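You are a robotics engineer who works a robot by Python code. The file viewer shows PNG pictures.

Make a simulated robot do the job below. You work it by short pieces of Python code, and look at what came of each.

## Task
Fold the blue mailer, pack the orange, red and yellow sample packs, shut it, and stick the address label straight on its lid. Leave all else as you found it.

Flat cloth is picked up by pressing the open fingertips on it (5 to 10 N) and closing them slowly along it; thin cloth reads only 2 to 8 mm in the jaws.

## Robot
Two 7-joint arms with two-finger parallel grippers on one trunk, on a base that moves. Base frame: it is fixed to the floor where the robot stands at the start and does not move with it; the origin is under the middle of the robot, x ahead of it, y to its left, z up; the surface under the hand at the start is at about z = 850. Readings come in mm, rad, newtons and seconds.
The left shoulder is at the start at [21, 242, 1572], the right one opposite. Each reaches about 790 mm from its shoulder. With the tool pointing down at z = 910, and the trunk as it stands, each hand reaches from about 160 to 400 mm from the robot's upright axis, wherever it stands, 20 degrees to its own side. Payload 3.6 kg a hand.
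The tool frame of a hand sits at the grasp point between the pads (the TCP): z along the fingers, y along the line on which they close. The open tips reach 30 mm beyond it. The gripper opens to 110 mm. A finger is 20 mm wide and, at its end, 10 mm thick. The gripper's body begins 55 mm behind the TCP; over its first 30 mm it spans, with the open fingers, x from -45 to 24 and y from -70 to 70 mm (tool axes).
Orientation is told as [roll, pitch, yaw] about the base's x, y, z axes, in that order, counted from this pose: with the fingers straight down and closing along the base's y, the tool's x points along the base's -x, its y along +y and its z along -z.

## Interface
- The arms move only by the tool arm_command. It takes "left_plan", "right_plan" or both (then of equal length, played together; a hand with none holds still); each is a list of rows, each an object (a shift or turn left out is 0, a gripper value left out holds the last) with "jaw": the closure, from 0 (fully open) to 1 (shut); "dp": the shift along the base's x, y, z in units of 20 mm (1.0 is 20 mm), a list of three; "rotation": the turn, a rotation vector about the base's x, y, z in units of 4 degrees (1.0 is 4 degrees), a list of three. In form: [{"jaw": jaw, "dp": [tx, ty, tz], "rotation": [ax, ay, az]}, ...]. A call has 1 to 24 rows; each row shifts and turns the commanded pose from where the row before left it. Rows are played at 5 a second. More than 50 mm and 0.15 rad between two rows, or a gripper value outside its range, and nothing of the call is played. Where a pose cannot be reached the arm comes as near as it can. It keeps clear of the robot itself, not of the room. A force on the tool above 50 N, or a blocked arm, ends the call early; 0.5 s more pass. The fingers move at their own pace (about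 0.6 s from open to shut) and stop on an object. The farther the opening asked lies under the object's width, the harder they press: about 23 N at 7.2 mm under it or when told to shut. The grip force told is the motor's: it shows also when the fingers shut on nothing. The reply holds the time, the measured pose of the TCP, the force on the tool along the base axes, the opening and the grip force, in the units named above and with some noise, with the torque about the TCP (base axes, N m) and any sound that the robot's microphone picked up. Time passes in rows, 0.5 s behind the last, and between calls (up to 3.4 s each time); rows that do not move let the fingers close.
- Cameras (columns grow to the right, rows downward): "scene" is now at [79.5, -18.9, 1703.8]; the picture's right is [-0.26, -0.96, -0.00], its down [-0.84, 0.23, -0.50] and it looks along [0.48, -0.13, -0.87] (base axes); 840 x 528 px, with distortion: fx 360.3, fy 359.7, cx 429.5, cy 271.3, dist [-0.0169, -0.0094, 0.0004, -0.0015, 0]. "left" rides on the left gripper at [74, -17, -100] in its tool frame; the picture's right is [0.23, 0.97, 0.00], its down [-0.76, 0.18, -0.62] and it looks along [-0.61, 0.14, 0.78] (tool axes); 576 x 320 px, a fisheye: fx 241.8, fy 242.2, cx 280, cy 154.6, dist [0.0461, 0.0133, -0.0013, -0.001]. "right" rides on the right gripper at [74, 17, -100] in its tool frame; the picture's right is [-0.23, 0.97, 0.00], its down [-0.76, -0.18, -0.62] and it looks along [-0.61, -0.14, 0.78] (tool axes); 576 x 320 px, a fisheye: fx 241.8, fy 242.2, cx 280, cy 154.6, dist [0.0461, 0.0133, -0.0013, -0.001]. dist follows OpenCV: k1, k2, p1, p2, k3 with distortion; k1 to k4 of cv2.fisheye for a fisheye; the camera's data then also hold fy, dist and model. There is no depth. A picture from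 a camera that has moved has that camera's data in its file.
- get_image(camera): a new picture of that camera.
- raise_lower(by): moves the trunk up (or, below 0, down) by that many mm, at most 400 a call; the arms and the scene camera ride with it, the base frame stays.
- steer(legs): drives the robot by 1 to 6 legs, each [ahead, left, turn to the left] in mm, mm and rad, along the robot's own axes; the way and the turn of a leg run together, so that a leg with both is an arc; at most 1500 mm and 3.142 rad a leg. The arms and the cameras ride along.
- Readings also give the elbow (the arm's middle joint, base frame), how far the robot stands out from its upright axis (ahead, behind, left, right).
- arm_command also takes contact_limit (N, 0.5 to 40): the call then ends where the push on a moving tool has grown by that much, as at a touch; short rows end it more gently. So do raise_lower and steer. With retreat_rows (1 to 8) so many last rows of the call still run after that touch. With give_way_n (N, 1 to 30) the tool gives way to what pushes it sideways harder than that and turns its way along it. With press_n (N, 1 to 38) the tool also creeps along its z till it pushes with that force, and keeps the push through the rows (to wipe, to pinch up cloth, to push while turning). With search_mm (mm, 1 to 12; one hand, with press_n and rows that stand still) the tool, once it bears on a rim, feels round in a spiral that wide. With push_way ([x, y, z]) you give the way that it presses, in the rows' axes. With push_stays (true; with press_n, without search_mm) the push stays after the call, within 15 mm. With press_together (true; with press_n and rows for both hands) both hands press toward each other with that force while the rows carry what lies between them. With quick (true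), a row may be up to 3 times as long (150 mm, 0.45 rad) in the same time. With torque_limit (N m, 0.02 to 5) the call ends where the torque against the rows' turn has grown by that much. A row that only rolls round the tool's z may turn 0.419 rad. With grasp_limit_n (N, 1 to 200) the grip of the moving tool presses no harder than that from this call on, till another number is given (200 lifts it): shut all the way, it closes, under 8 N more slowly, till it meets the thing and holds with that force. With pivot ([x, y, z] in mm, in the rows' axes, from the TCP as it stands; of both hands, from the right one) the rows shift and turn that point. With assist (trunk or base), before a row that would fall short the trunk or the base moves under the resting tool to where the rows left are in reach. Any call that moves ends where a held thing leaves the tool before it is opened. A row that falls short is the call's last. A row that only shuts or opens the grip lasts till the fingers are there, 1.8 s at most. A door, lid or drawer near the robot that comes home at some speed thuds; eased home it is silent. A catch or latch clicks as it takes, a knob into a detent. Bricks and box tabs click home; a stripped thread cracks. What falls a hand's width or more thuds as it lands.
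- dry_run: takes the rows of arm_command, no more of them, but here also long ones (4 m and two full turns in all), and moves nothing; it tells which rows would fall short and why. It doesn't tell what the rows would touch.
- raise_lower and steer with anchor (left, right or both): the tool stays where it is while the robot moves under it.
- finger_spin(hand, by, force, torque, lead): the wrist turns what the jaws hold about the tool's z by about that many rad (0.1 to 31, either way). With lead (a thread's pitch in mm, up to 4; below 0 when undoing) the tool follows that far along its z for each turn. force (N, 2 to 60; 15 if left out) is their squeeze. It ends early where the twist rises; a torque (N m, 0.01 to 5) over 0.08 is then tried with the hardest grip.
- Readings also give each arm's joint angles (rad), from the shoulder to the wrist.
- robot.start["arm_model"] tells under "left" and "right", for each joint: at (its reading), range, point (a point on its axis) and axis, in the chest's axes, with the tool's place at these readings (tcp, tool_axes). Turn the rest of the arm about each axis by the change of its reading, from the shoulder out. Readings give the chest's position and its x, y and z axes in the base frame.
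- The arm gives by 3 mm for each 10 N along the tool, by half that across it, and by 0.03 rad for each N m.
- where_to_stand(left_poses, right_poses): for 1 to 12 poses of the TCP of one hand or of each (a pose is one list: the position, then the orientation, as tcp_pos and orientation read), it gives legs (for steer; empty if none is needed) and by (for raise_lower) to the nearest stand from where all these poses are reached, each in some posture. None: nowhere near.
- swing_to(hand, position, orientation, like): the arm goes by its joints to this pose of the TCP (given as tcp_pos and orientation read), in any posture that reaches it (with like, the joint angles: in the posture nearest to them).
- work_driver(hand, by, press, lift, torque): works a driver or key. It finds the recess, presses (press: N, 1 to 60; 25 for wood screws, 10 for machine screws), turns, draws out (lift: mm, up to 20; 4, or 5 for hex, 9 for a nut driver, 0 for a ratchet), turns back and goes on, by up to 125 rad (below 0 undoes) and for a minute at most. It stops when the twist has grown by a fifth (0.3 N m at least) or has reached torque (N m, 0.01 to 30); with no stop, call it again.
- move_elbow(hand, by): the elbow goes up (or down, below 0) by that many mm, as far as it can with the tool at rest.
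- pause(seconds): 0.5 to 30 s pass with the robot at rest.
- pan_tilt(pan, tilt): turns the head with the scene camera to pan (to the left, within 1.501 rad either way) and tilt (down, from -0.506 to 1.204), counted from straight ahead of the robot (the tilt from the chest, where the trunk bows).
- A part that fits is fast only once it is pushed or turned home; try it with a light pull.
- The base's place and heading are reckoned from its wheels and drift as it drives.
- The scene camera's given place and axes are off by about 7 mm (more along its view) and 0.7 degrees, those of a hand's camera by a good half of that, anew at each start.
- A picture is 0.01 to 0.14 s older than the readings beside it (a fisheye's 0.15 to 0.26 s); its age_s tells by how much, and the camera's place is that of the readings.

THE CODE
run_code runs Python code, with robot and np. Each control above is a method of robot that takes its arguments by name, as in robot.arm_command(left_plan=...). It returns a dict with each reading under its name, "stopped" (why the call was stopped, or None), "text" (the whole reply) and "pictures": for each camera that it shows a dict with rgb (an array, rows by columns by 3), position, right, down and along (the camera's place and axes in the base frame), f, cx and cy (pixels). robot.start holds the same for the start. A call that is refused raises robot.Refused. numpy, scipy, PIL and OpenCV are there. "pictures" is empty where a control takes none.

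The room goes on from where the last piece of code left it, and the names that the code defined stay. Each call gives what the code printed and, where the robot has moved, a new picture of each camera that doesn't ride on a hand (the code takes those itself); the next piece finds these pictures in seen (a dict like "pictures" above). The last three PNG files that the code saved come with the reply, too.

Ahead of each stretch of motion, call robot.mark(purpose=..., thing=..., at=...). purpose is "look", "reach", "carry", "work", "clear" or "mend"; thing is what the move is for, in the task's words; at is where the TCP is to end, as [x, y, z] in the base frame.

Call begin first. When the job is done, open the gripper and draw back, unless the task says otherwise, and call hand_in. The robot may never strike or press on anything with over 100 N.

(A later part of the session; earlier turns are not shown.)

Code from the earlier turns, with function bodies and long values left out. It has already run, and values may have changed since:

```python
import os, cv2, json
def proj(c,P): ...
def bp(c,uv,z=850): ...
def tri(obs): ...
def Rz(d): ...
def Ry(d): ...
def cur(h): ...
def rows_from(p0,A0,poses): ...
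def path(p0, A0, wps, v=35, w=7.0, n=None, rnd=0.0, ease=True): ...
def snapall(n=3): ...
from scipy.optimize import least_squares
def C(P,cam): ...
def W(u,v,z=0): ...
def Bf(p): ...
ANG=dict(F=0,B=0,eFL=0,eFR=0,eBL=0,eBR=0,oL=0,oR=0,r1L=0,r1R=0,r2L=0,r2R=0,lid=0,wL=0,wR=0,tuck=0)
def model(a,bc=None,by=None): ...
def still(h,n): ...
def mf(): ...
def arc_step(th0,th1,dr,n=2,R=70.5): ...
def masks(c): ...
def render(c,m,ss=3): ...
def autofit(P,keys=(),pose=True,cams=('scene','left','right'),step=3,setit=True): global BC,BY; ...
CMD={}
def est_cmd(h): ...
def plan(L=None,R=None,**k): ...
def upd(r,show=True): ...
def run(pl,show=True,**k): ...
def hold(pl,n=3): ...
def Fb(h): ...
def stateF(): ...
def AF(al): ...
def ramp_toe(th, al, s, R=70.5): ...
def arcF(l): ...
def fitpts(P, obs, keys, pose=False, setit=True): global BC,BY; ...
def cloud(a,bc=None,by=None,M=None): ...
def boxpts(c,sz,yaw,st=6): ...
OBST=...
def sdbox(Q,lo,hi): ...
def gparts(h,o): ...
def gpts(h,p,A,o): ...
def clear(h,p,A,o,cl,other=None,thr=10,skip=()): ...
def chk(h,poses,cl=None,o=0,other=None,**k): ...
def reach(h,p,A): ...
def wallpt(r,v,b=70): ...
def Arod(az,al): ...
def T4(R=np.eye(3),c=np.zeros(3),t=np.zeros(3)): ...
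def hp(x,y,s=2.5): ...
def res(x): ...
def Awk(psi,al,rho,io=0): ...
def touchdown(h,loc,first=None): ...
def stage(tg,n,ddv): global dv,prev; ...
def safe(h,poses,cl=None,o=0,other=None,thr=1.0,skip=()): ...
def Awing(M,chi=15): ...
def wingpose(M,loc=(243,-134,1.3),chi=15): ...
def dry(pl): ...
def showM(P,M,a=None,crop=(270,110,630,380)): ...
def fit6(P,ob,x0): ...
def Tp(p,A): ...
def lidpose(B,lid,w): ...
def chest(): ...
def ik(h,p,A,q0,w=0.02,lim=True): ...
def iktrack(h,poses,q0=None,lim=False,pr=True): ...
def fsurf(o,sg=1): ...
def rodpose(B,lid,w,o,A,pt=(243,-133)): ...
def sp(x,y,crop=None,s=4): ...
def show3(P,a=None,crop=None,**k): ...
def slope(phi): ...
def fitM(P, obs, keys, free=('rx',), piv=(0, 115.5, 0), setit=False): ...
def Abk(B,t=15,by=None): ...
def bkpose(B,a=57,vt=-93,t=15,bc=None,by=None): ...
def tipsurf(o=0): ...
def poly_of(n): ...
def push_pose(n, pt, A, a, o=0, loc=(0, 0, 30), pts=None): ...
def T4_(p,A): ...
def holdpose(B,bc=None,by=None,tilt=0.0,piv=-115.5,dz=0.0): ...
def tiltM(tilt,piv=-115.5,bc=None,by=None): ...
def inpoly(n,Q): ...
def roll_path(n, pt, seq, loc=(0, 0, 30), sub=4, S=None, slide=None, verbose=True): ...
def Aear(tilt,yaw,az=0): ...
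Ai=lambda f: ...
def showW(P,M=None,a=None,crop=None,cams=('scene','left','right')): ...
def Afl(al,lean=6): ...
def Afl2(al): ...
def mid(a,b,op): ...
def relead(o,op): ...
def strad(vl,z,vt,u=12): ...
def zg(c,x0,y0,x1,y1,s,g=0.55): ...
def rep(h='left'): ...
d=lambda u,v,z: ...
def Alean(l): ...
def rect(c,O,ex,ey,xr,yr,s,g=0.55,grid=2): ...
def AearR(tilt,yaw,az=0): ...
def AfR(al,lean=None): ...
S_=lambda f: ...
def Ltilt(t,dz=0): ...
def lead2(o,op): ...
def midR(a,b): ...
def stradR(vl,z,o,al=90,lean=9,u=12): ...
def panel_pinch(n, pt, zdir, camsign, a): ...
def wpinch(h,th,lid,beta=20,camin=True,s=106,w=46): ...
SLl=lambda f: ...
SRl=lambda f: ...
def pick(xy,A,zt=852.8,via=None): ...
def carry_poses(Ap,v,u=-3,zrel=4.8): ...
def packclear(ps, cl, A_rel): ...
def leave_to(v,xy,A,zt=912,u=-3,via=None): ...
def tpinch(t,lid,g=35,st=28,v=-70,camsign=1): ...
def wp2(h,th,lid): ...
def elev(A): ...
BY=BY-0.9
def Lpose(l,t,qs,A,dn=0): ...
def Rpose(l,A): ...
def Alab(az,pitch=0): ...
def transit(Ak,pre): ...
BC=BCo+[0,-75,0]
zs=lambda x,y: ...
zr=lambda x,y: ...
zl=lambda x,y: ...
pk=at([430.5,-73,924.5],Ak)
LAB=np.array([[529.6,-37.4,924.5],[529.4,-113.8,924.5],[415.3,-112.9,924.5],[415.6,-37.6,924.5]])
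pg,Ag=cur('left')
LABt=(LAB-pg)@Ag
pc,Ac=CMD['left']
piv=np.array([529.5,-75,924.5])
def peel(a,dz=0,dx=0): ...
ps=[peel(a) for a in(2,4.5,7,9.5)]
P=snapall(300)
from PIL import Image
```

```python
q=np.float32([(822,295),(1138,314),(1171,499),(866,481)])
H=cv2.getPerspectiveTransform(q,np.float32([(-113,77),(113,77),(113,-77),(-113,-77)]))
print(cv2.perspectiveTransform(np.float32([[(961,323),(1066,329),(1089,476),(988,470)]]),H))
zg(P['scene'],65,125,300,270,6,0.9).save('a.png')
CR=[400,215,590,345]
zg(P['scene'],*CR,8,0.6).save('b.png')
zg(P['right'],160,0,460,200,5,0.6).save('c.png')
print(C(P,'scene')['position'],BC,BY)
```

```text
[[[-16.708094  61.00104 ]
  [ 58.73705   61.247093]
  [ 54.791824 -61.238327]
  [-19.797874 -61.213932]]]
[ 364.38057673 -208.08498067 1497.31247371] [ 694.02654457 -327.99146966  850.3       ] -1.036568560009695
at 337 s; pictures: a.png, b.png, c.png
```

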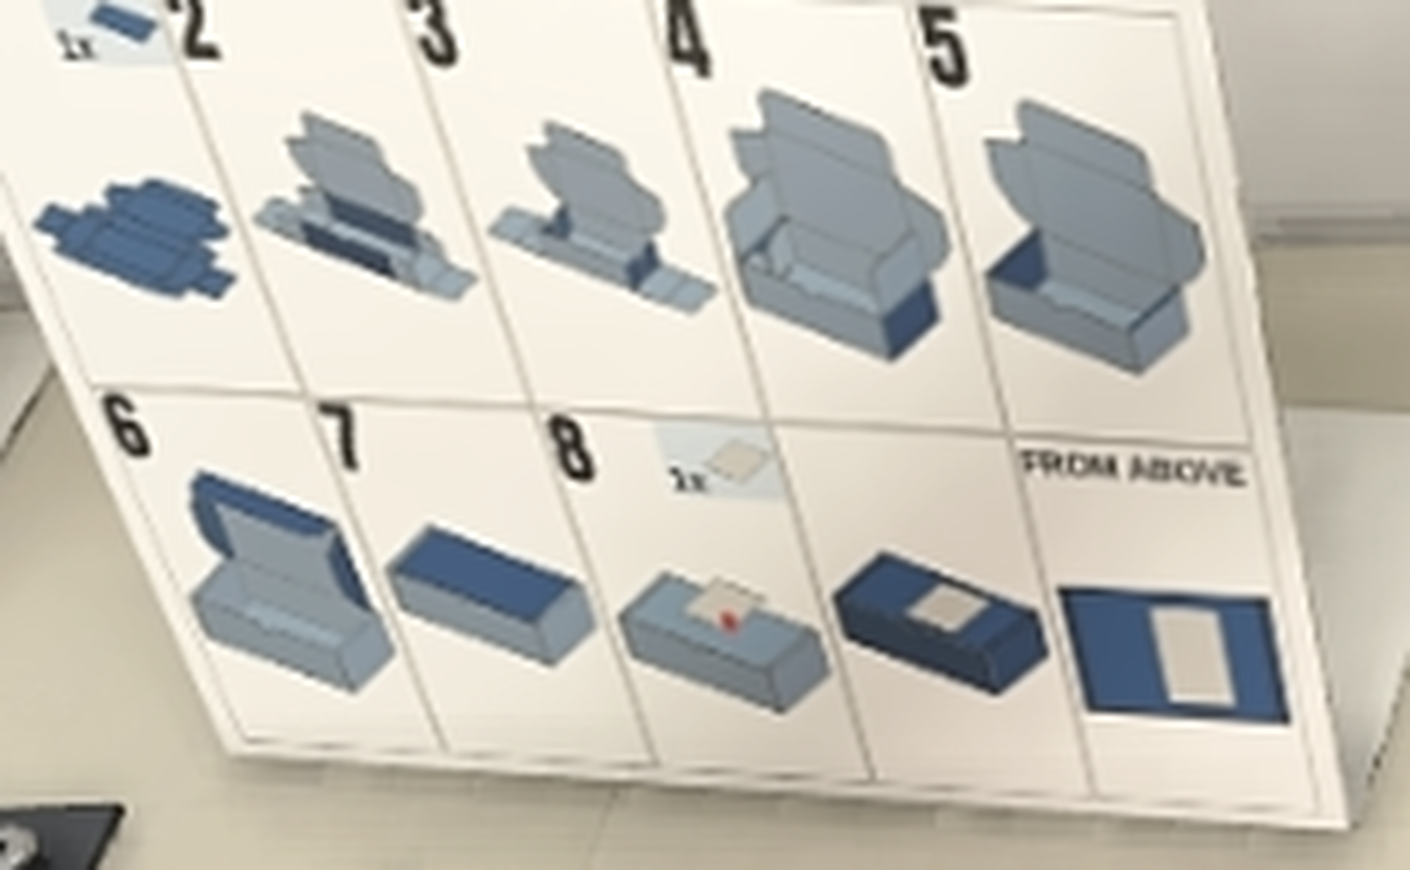

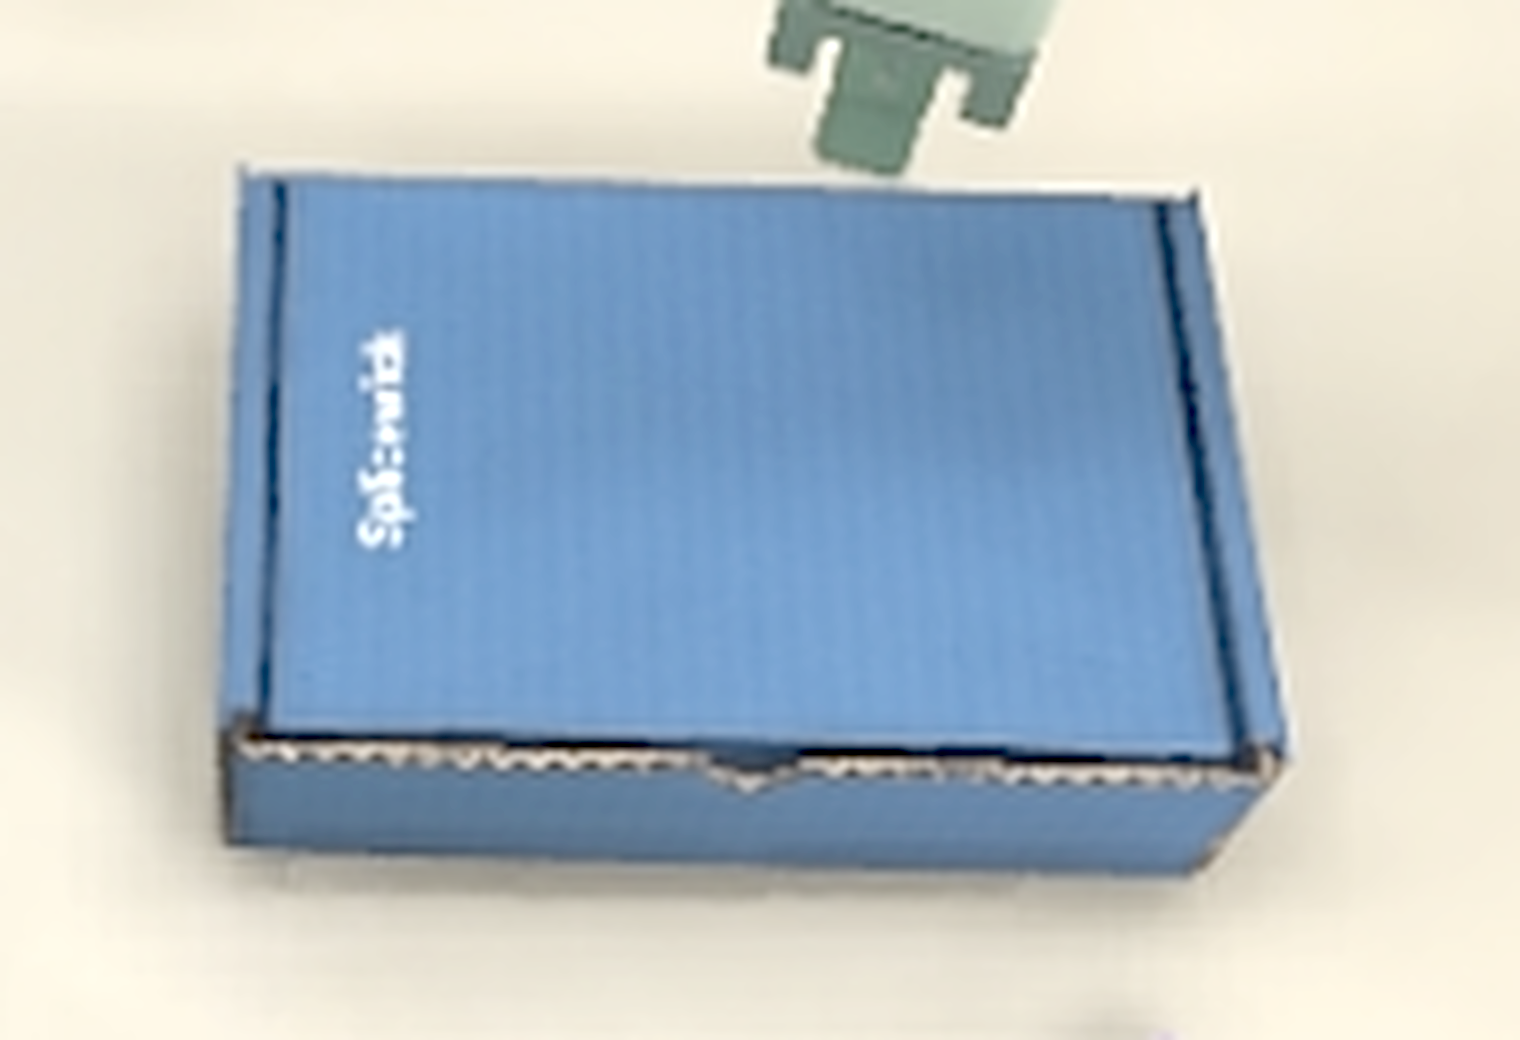

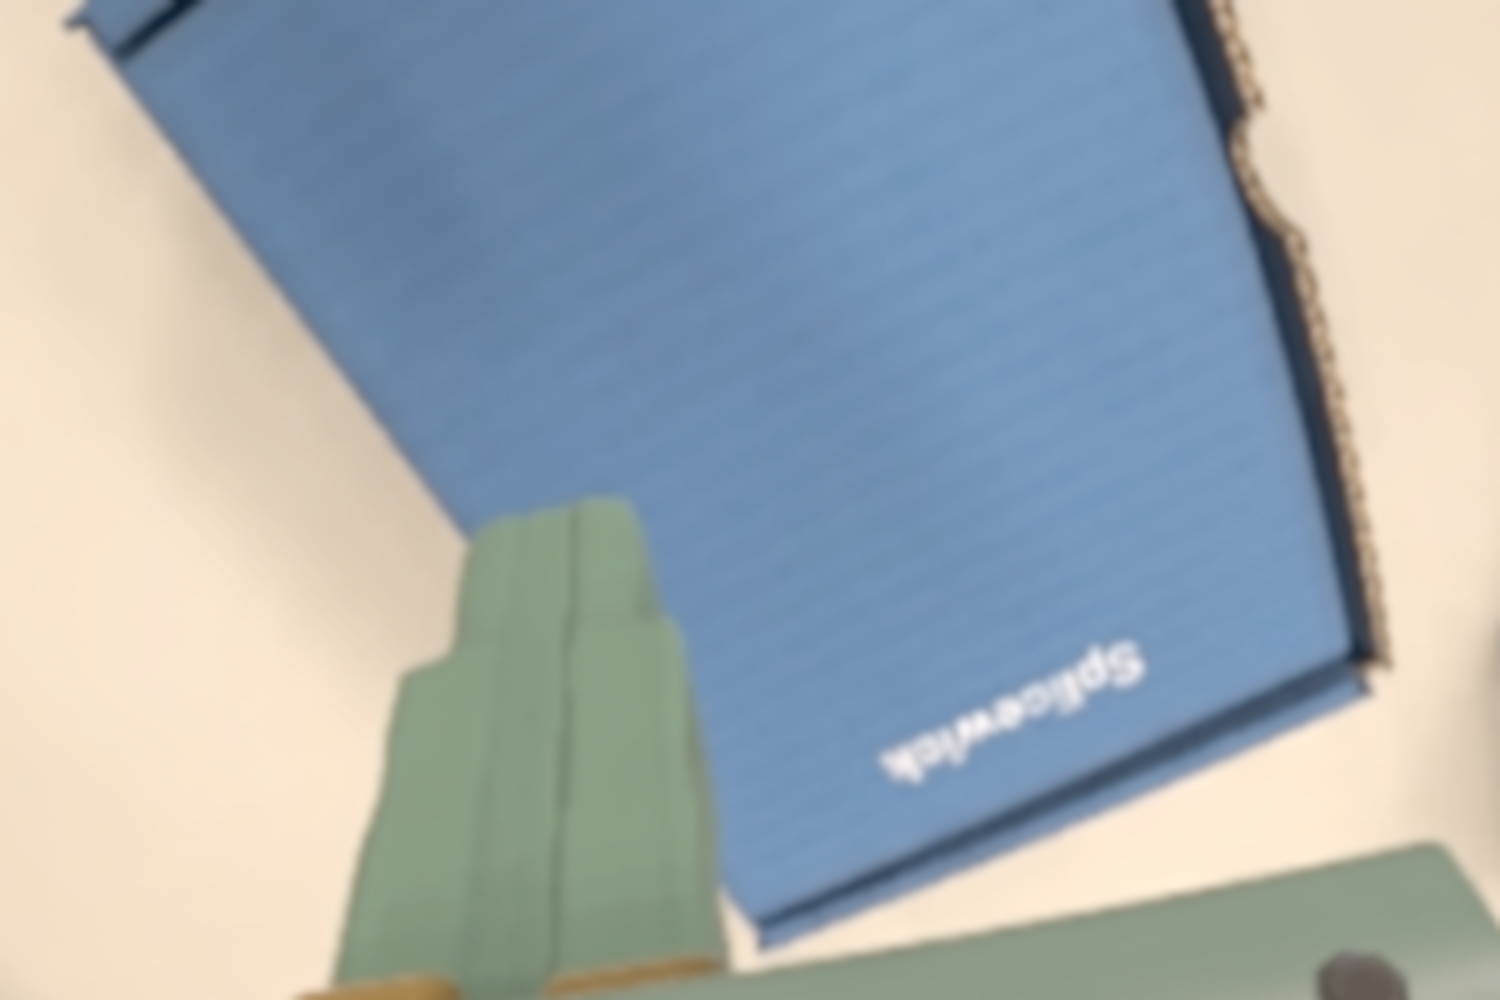

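```python
cs=C(P,'scene'); cr=C(P,'right')
def px(o,s,pts): return [np.array(o)+(np.array(p,float)+0.5)/s-0.5 for p in pts]
lid=bp(cs,px((400,215),8,[(291,179),(1153,200),(1229,752),(273,725)]),924); print(lid.round(1))
rim=bp(cs,px((400,215),8,[(243,165),(1197,188),(1286,756),(222,724)]),925.3); print(rim.round(1))
def yaws(Q): 
    a=lambda p,q: np.degrees(np.arctan2(*(p-q)[[1,0]]))
    return np.round([a(Q[0],Q[3]),a(Q[1],Q[2]),a(Q[0],Q[1])-90,a(Q[3],Q[2])-90],2)
print(yaws(lid),yaws(rim),lid.mean(0),rim.mean(0))
ex=np.array([0,-1.,0]); ey=np.array([1.,0,0])
rect(cs,np.array([694,-326,924.]),ex,ey,(-130,130),(-95,95),5,0.7,10).save('a.png')
rect(cr,np.array([694,-326,924.]),ex,ey,(-130,130),(-95,95),5,0.7,10).save('b.png')
```

```text
[[ 771.5 -224.   924. ]
 [ 765.2 -433.4  924. ]
 [ 619.  -426.3  924. ]
 [ 626.1 -218.3  924. ]]
[[ 774.7 -212.4  925.3]
 [ 767.8 -444.3  925.3]
 [ 617.4 -438.1  925.3]
 [ 625.8 -207.2  925.3]]
[-2.28 -2.8  -1.72 -1.95] [-2.01 -2.35 -1.71 -2.07] [ 695.43324872 -325.49901587  924.        ] [ 696.43376528 -325.47267827  925.3       ]
at 337 s; pictures: a.png, b.png
```

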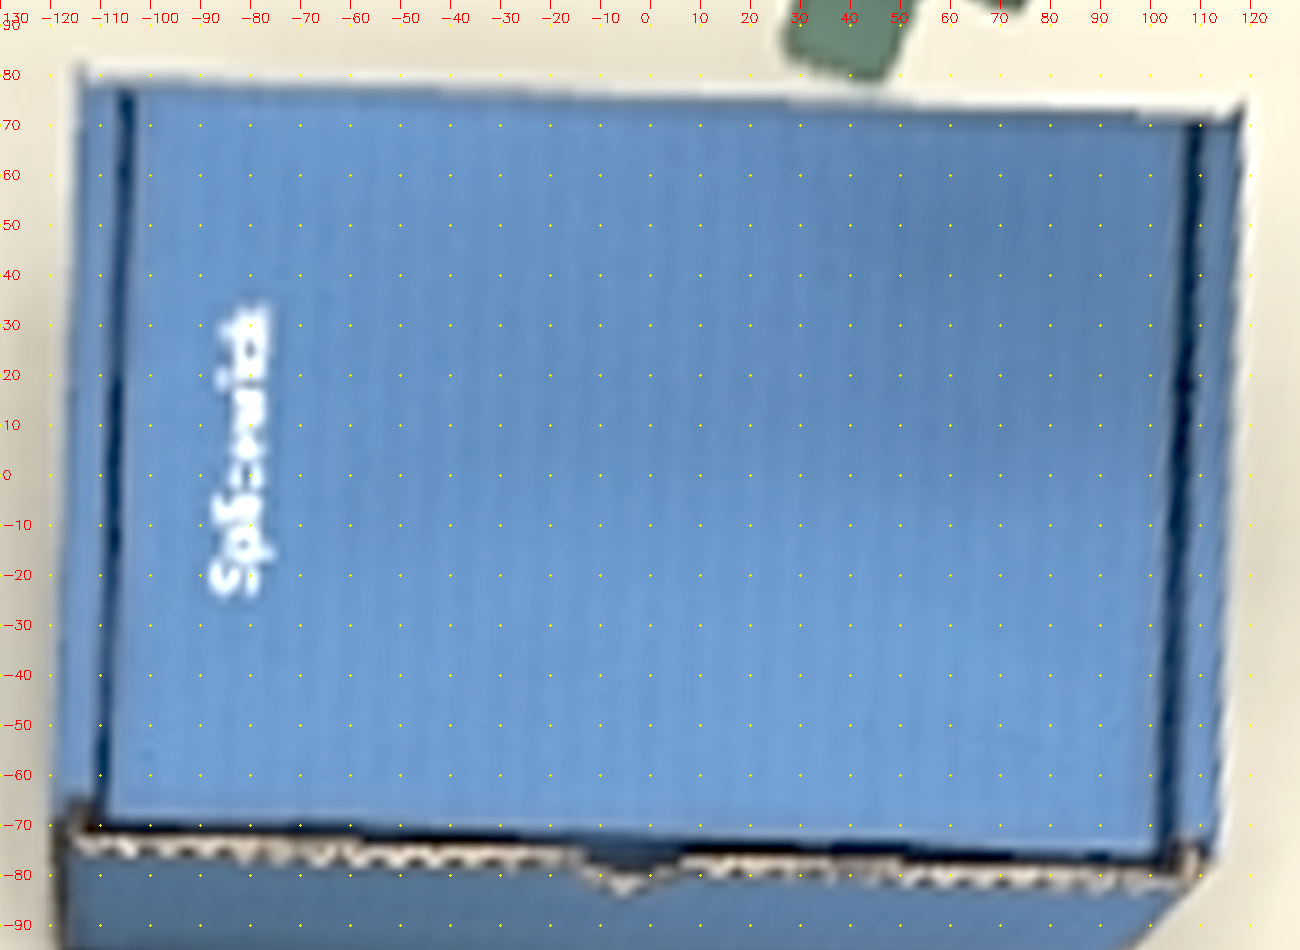

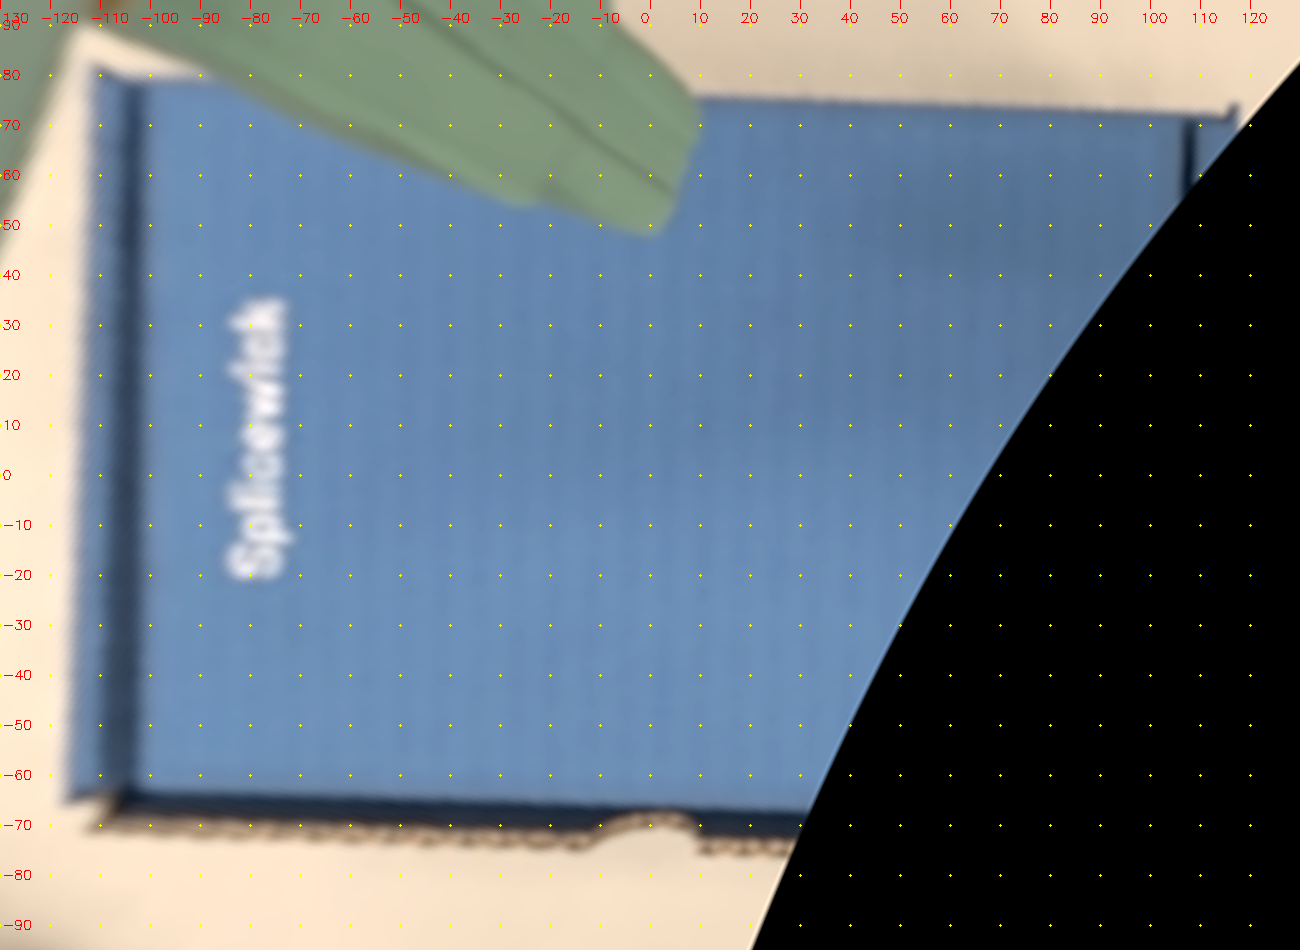

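```python
BC=np.array([694.0,-325.8,850.3]); BY=-1.9
pL,AL=CMD['left']; print(pL,cur('left')[0])
tg=pL+[6,0,42]
pl=plan(L=[(tg,AL,None)],v=6,w=3)
if dry(pl):
    robot.mark(purpose='carry',thing='address label',at=tg.tolist())
    r=run(hold(pl,1),contact_limit=5)
P=snapall(20)
zg(P['scene'],290,315,400,445,8,0.8).save('a.png')
zg(P['left'],180,0,380,200,5,0.6).save('b.png')
zg(P['right'],440,70,576,230,6,0.6).save('c.png')
```

```text
[404.9317938  -59.52896328 945.22550742] [404.4 -60.1 945.6]
9 rows: every row is in reach
t=339.1 stopped=None
 l p=[412.0, -59.6, 986.9] o=[81.5, -4.2, -117.6] F=[-0.2, 0.2, -0.1] M=[-0.01, 0.02, -0.01] open=0.4 gf=23.4 elbow=[203.0, 265.7, 1176.3]
 r p=[738.6, -347.2, 1017.3] o=[-0.3, -0.2, 70.4] F=[-0.1, -0.5, 0.8] M=[0.02, -0.01, 0.05] open=0.0 gf=17.4 elbow=[615.4, -596.4, 1282.3] []
at 339 s; pictures: scene, a.png, b.png, c.png
```

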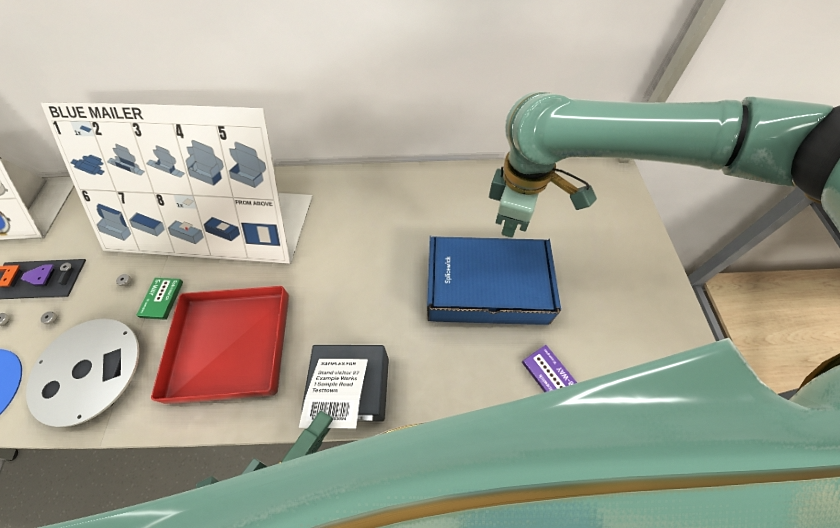

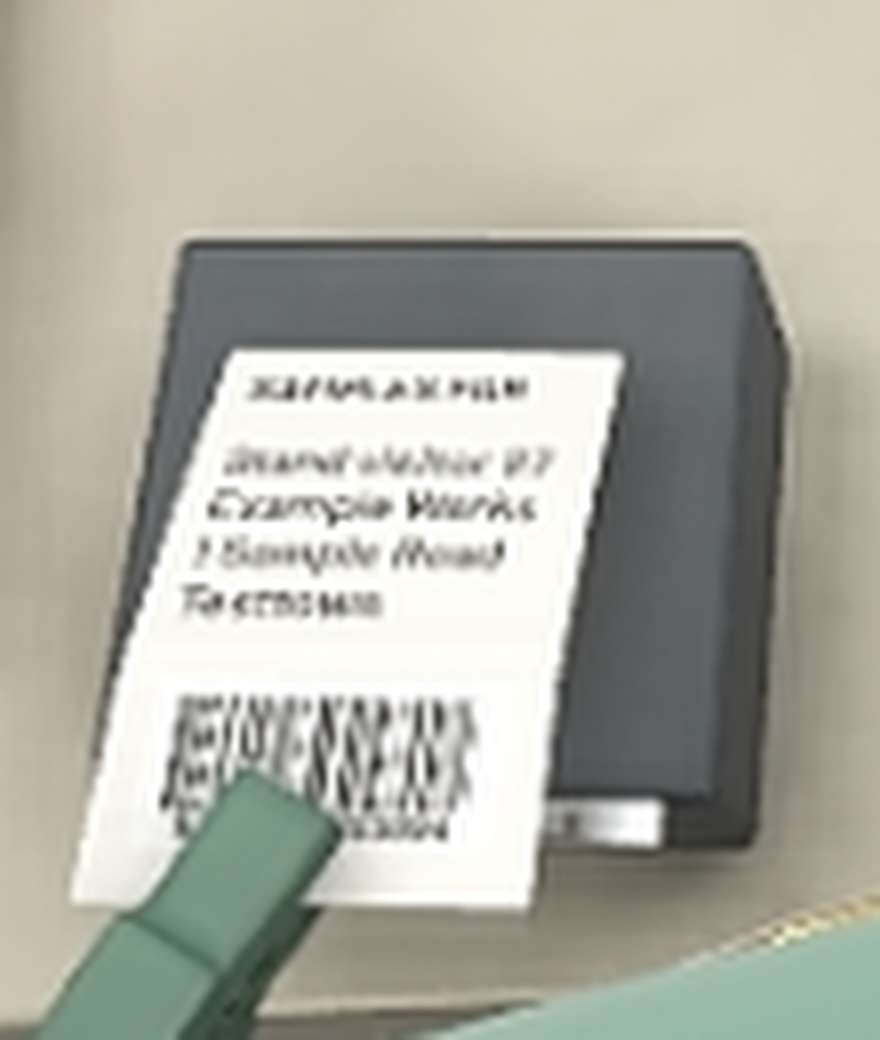

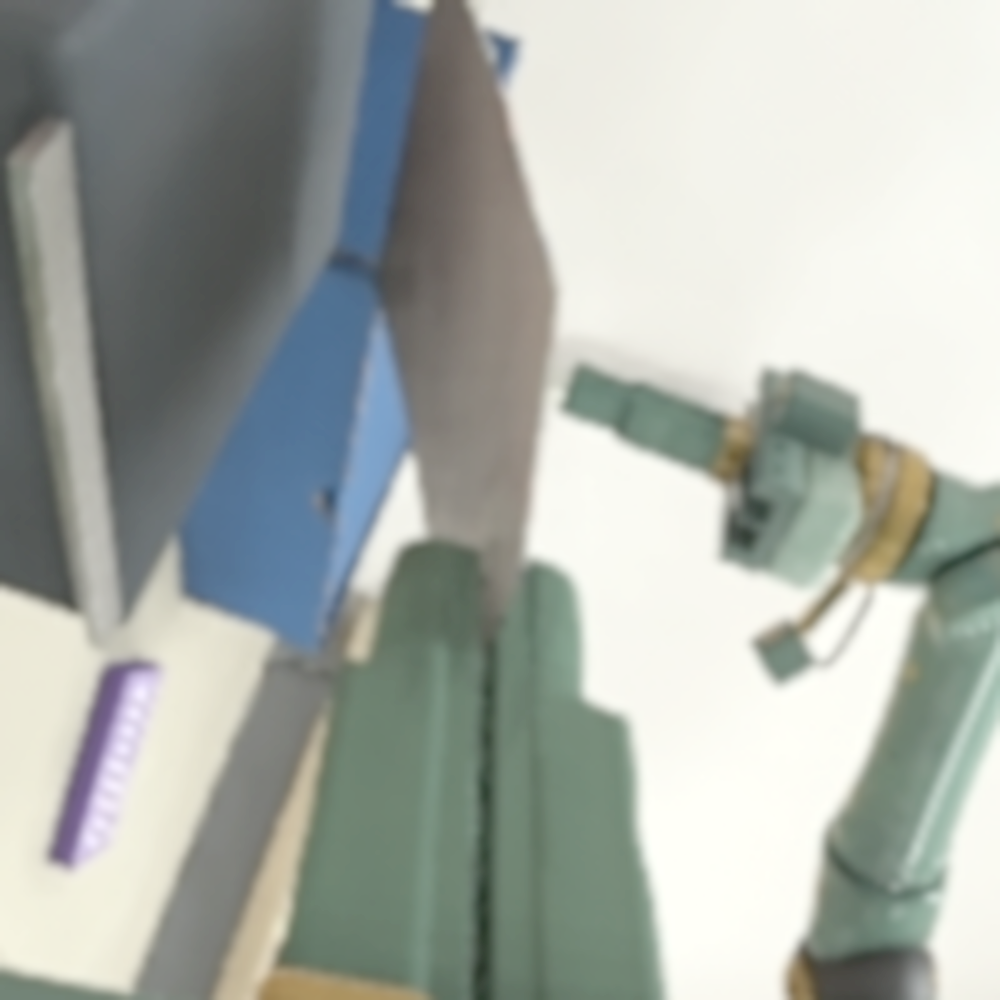

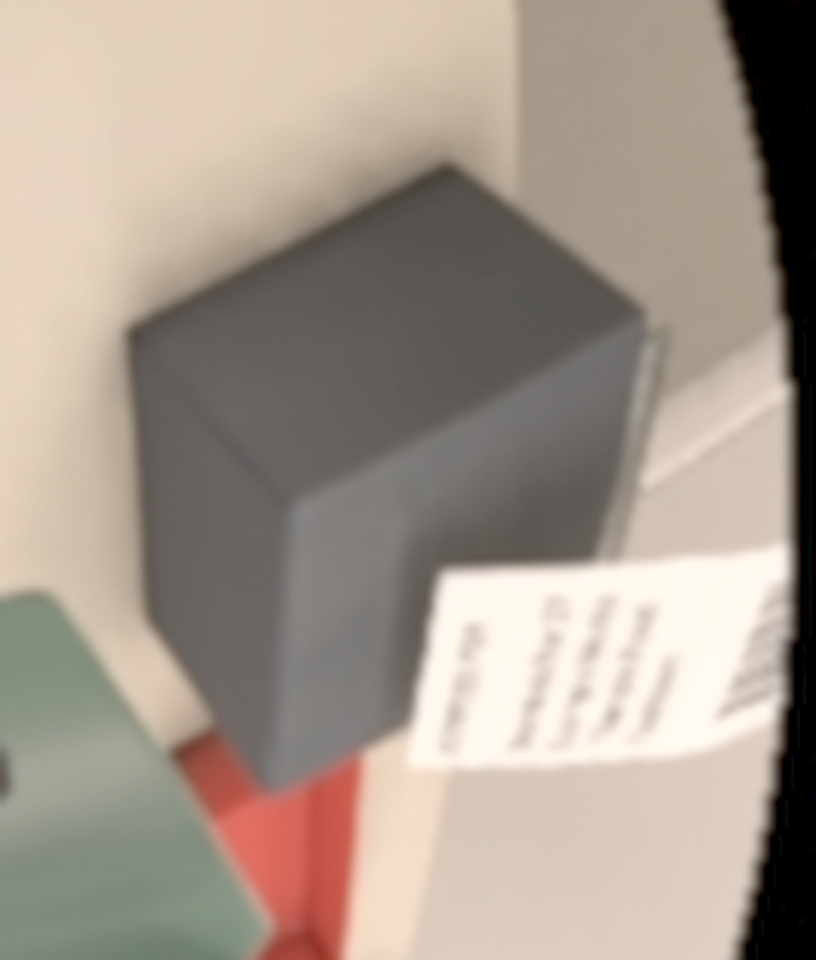

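```python
def labmodel(p,A,x):
    # x: du,dv,yaw (in hand), a0,a1,a2 ; label frame: s from near edge, t to left
    B=A@Alab(-28).T      # label frame at pitch 0 = world axes
    tip=p+A@np.array([0,0,30.])
    R=B@Rz(x[2])@Ry(x[3]); O=tip+B@np.array([x[0],x[1],-1.0])   # O = pinch point on centre line
    pts=[O-R@[15,0,0]]; 
    for k in range(3):
        if k>0: R=R@Ry(x[3+k])
        pts.append(pts[-1]+R@[38,0,0])
    t=R[:,1]*38
    return np.array([[q+t,q-t] for q in pts])   # [station][L,R]
def labfit(P,obs,x0=(0,-2,0,0,10,3)):
    p,A=P['left']['tcp'],P['left']['A']
    def res(x):
        Q=labmodel(p,A,x); r=[]
        for cam,uv,i,j in obs: r+=list((proj(C(P,cam),Q[i,j][None])[0]-uv)*(1 if cam=='scene' else 0.5))
        return np.r_[r,0.1*x[3],0.03*(x[5]-x[4]/4)]
    s=least_squares(res,x0); print(s.x.round(1),s.fun.round(1)); Q=labmodel(p,A,s.x); return s.x,Q
o=[('scene',u,i,j) for u,(i,j) in zip(px((290,315),8,[(229,350),(626,354),(531,910),(71,903)]),[(3,0),(3,1),(0,1),(0,0)])]
o+=[('right',u,3,j) for u,j in zip(px((440,70),6,[(409,768),(441,568)]),[0,1])]
o+=[('left',u,i,j) for u,(i,j) in zip(px((180,0),5,[(380,285),(557,292)]),[(3,1),(1,0)])]
XL,Q=labfit(P,o); print(Q.round(1))
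print(tri([('scene',o[0][1]),('right',o[4][1])]) if False else '')
```

```text
[-1.9 -2.2 -0.4 -3.  19.9  2.5] [ 0.6  0.1 -0.2 -0.1  0.4  0.2  0.4  0.6  0.1  0.2  0.7  1.  -0.7  0.1
 -0.1 -1.1 -0.3 -0.1]
[[[ 421.5  -37.7  983.6]
  [ 421.  -113.7  983.4]]

 [[ 459.2  -37.9  979.3]
  [ 458.8 -113.9  979.1]]

 [[ 493.3  -38.1  962.5]
  [ 492.8 -114.1  962.3]]

 [[ 526.6  -38.3  944.1]
  [ 526.1 -114.3  943.9]]]
at 339 s; pictures: none, as the robot has not moved
```

```python
OBST.pop('label',None)
UC,VC=2.5,-20.0
def lidz(u): return 72.6+0.033*u
def labpose(pitch,zedge,x=None,ufar=UC+57):
    x=XL if x is None else x
    A=Rz(BY-x[2])@Alab(-28,pitch); Q=labmodel(np.zeros(3),A,x); e=Q[3].mean(0)
    return W(ufar,VC,lidz(ufar)+zedge)-e,A
ph,Ah=labpose(9.5,14); print(ph)
pL,AL=CMD['left']
wps=[(pL+[60,-3,26],AL,None),(np.array([565,-135,1013.]),Ah,None),(ph+[0,55,22],Ah,None),(ph,Ah,None)]
poses=path(pL,AL,wps,v=26,w=4,rnd=45); cl=cloud(ANG)
print(safe('left',poses,cl,0,('right',*cur('right'),0),thr=10))
for p,A,_ in poses: print(p.round(0),labmodel(p,A,XL)[3].mean(0).round(0))
pl={'left_plan':rows_from(pL,AL,poses)}; dry(pl)
```

```text
[ 638.98736596 -327.86594693  981.74165444]
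True
[423. -60. 992.] [538. -77. 949.]
[ 445.  -62. 1001.] [559. -78. 958.]
[ 465.  -68. 1007.] [579. -85. 964.]
[ 485.  -76. 1011.] [599. -94. 968.]
[ 504.  -88. 1013.] [ 618. -106.  970.]
[ 522. -102. 1013.] [ 636. -120.  970.]
[ 540. -117. 1013.] [ 654. -136.  970.]
[ 556. -133. 1012.] [ 670. -153.  970.]
[ 571. -151. 1012.] [ 685. -171.  969.]
[ 583. -170. 1011.] [ 697. -190.  968.]
[ 595. -190. 1009.] [ 708. -210.  966.]
[ 606. -211. 1008.] [ 720. -231.  965.]
[ 617. -231. 1007.] [ 731. -251.  964.]
[ 626. -252. 1004.] [ 740. -272.  961.]
[ 633. -273. 1000.] [ 747. -293.  957.]
[ 638. -294.  995.] [ 752. -314.  952.]
[ 639. -316.  987.] [ 753. -336.  944.]
[ 639. -328.  982.] [ 753. -348.  939.]
18 rows: every row is in reach
at 339 s; pictures: scene
```

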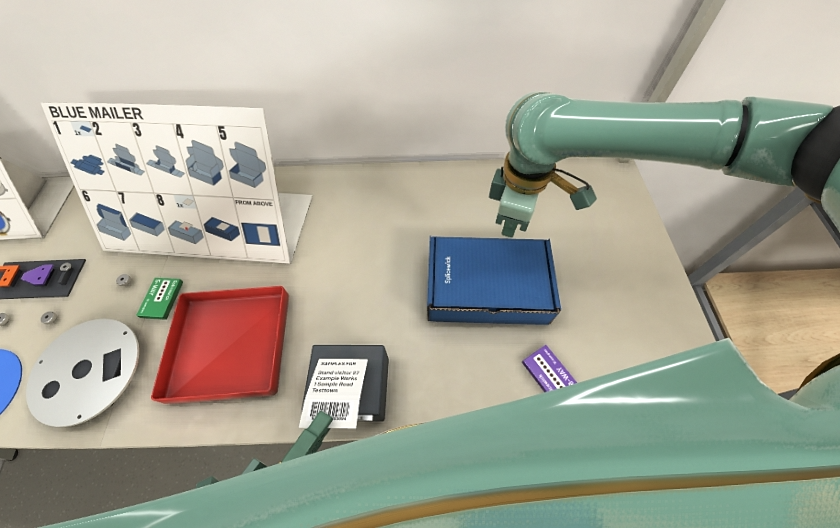

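```python
ph,Ah=labpose(9.5,16)
wps=[(pL+[60,-3,26],AL,None),(np.array([565,-135,1013.]),Ah,None),(ph+[0,55,20],Ah,None),(ph,Ah,None)]
poses=path(pL,AL,wps,v=26,w=4,rnd=45)
pl={'left_plan':rows_from(pL,AL,poses)}
robot.mark(purpose='carry',thing='address label',at=ph.tolist())
r=run(hold(pl,2))
P=snapall(20)
zg(P['scene'],*CR,8,0.7).save('a.png')
Image.fromarray(P['left']['rgb']).resize((1152,640),Image.LANCZOS).save('b.png')
zg(P['right'],160,0,460,200,5,0.7).save('c.png')
```

```text
t=344.0 stopped=None
 l p=[638.4, -327.0, 984.3] o=[81.3, -4.6, -119.1] F=[-0.06, -0.15, -0.16] M=[0.0, 0.0, -0.02] open=0.4 gf=23.0 elbow=[370.2, 25.5, 1091.3]
 r p=[738.7, -347.5, 1017.2] o=[-0.3, -0.2, 70.4] F=[0.19, 0.05, 0.0] M=[-0.03, -0.01, -0.02] open=0.0 gf=18.0 elbow=[615.4, -596.4, 1282.3] []
at 344 s; pictures: scene, a.png, b.png, c.png
```

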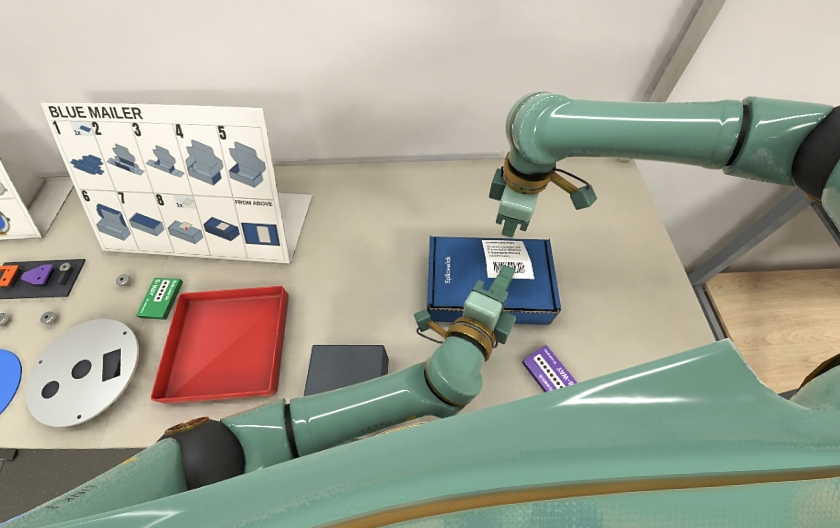

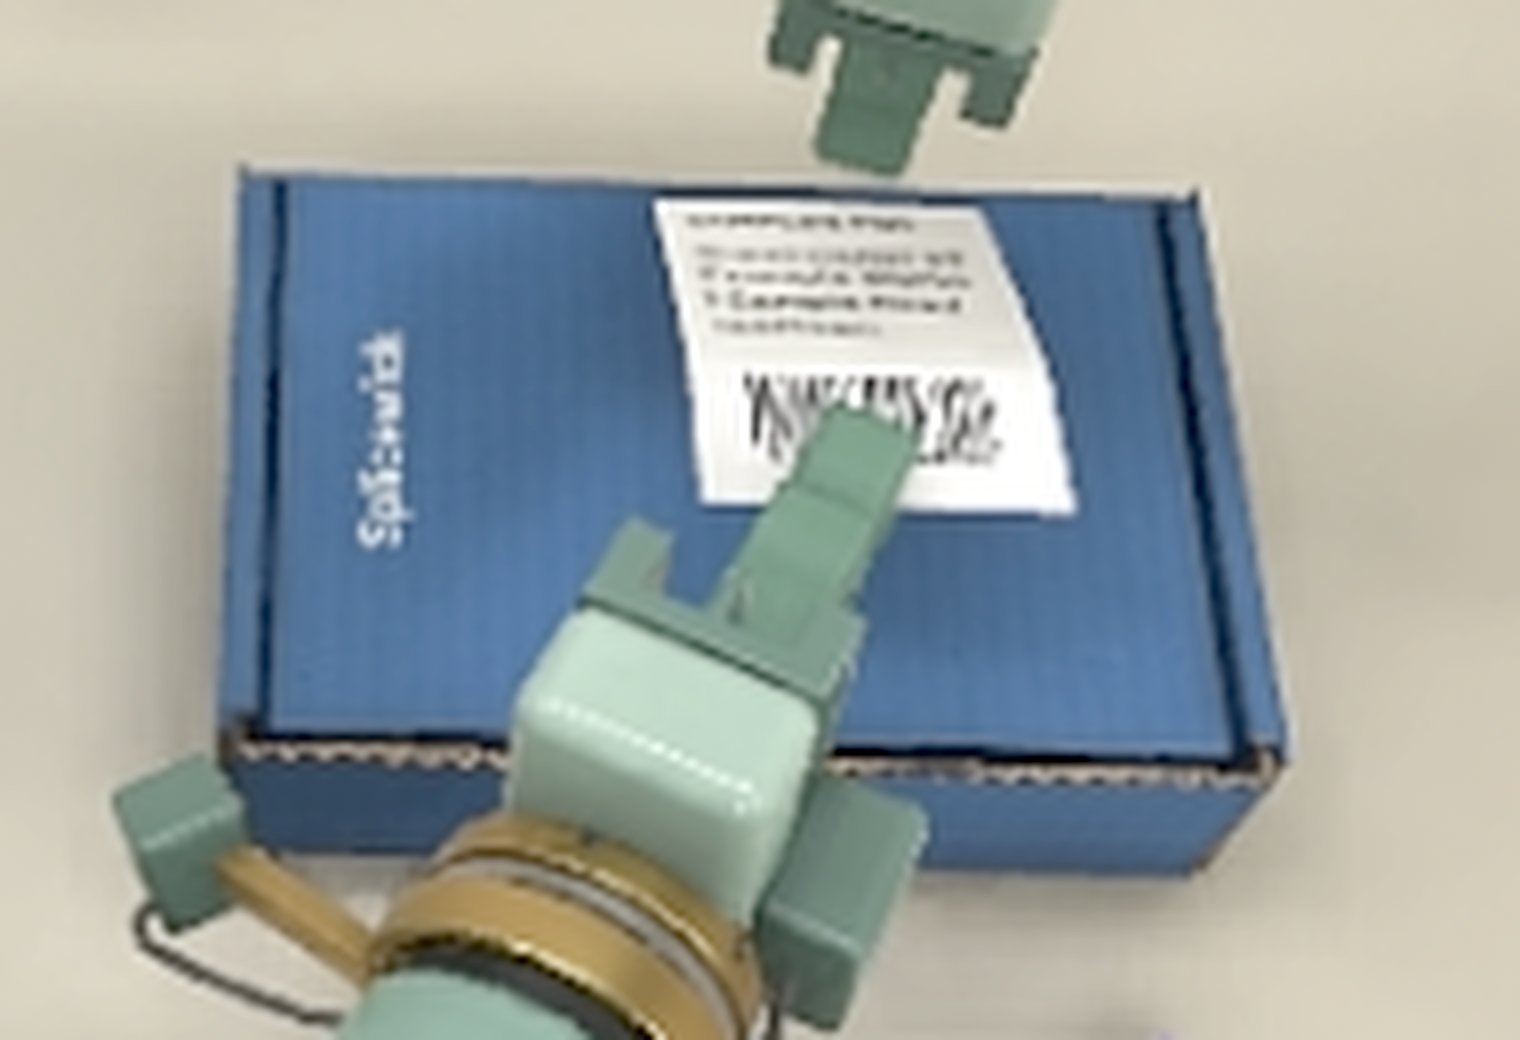

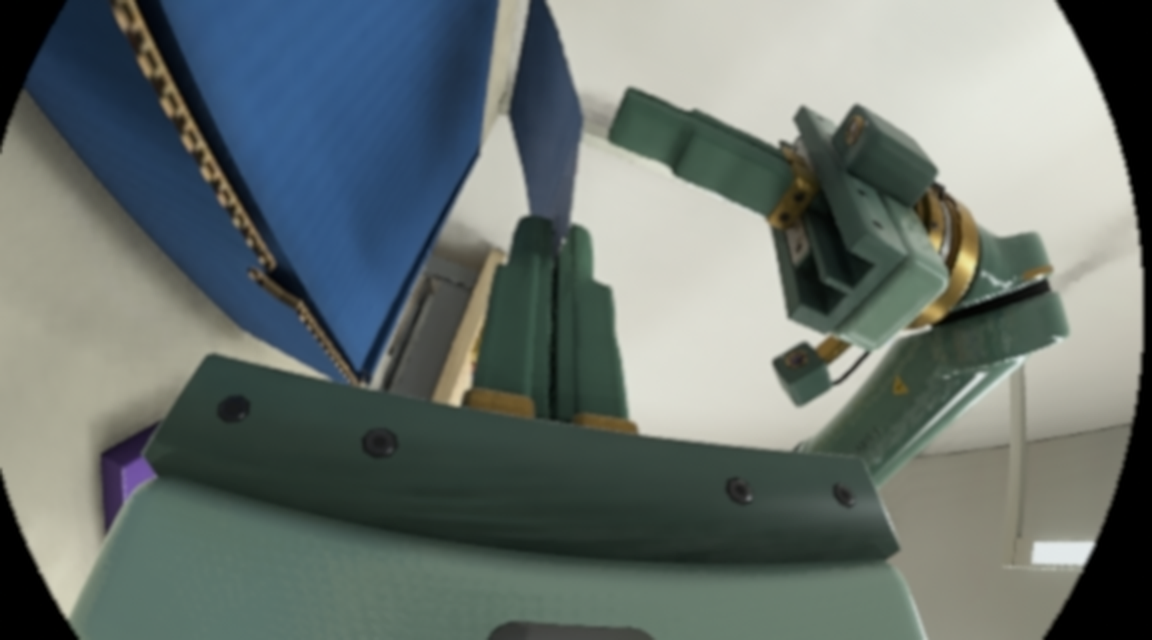

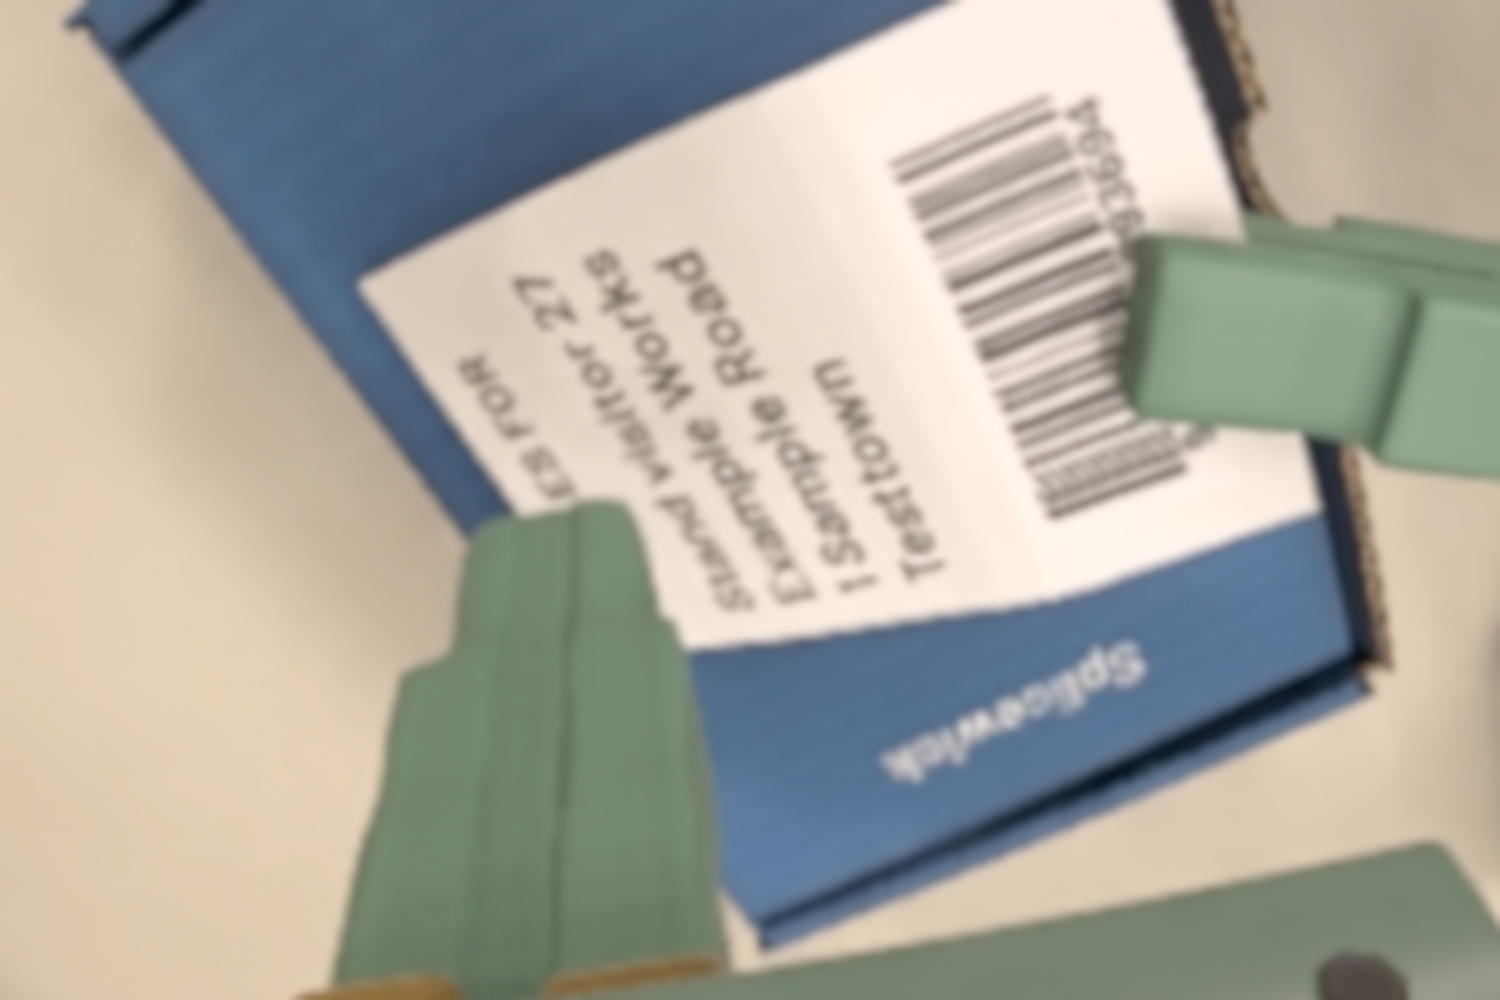

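```python
o=[('scene',u,i,j) for u,(i,j) in zip(px((400,215),8,[(653,198),(979,208),(1077,514),(702,502)]),[(3,0),(3,1),(0,1),(0,0)])]
o+=[('right',u,i,j) for u,(i,j) in zip(px((160,0),5,[(357,287),(1322,511),(1052,600)]),[(3,1),(0,0),(1,0)])]
o+=[('left',u,i,j) for u,(i,j) in zip(px((0,0),2,[(510,114),(583,117)]),[(3,1),(1,0)])]
XL2,Q=labfit(P,o,XL); print(np.array([Bf(q) for q in Q.reshape(-1,3)]).round(1))
cs=C(P,'scene'); cr=C(P,'right')
for nm,pts,z in (('far',[(653,198),(979,208)],Q[3,:,2]),('near',[(702,502),(1077,514)],Q[0,:,2])):
    a=bp(cs,px((400,215),8,pts[:1]),z[0])[0]; b=bp(cs,px((400,215),8,pts[1:]),z[1])[0]; print(nm,Bf(a).round(1),Bf(b).round(1),np.degrees(np.arctan2(a[1]-b[1],a[0]-b[0]))-90)
# right cam: far edge line and near edge line
for nm,pts,z in (('farR',[(518,512),(357,287)],Q[3,:,2].mean()),('nearR',[(1322,511),(1168,0)],Q[0,:,2].mean()),('lidback',[(468,540),(125,68)],925),('lidfront',[(1350,650),(1175,8)],920.5)):
    a,b=bp(cr,px((160,0),5,pts),z); print(nm,Bf(a).round(1),Bf(b).round(1),np.degrees(np.arctan2(a[1]-b[1],a[0]-b[0]))-90)
```

```text
[-0.6 -2.4 -0.4 -4.1 18.   8.5] [ 0.2 -0.1 -0.2 -0.4 -0.6  0.  -0.1  0.4 -0.1 -0.1 -0.3 -1.2  0.5  0.1
 -0.5  0.4 -0.5 -0.9 -0.4  0.1]
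[[-45.1  18.6 130. ]
 [-44.9 -57.4 130.2]
 [ -7.3  18.7 126.2]
 [ -7.1 -57.3 126.4]
 [ 27.5  18.8 110.9]
 [ 27.7 -57.2 111. ]
 [ 59.6  18.8  90.6]
 [ 59.8 -57.2  90.7]]
far [59.3 19.1 90.6] [ 58.9 -57.5  90.7] -2.235120667945324
near [-44.3  18.5 130. ] [-44.8 -58.4 130.2] -2.2771259739749325
farR [ 59.8 -14.   90.7] [ 59.7 -57.   90.7] -1.9880722679365022
nearR [-45.   20.5 130.1] [-44.8 -48.4 130.1] -1.6890383704777037
lidback [75.5 -7.7 74.7] [  74.  -103.7   74.7] -2.744797605595622
lidfront [-67.4 103.1  70.2] [-67.6 -32.1  70.2] -2.002903450311706
at 344 s; pictures: none, as the robot has not moved
```

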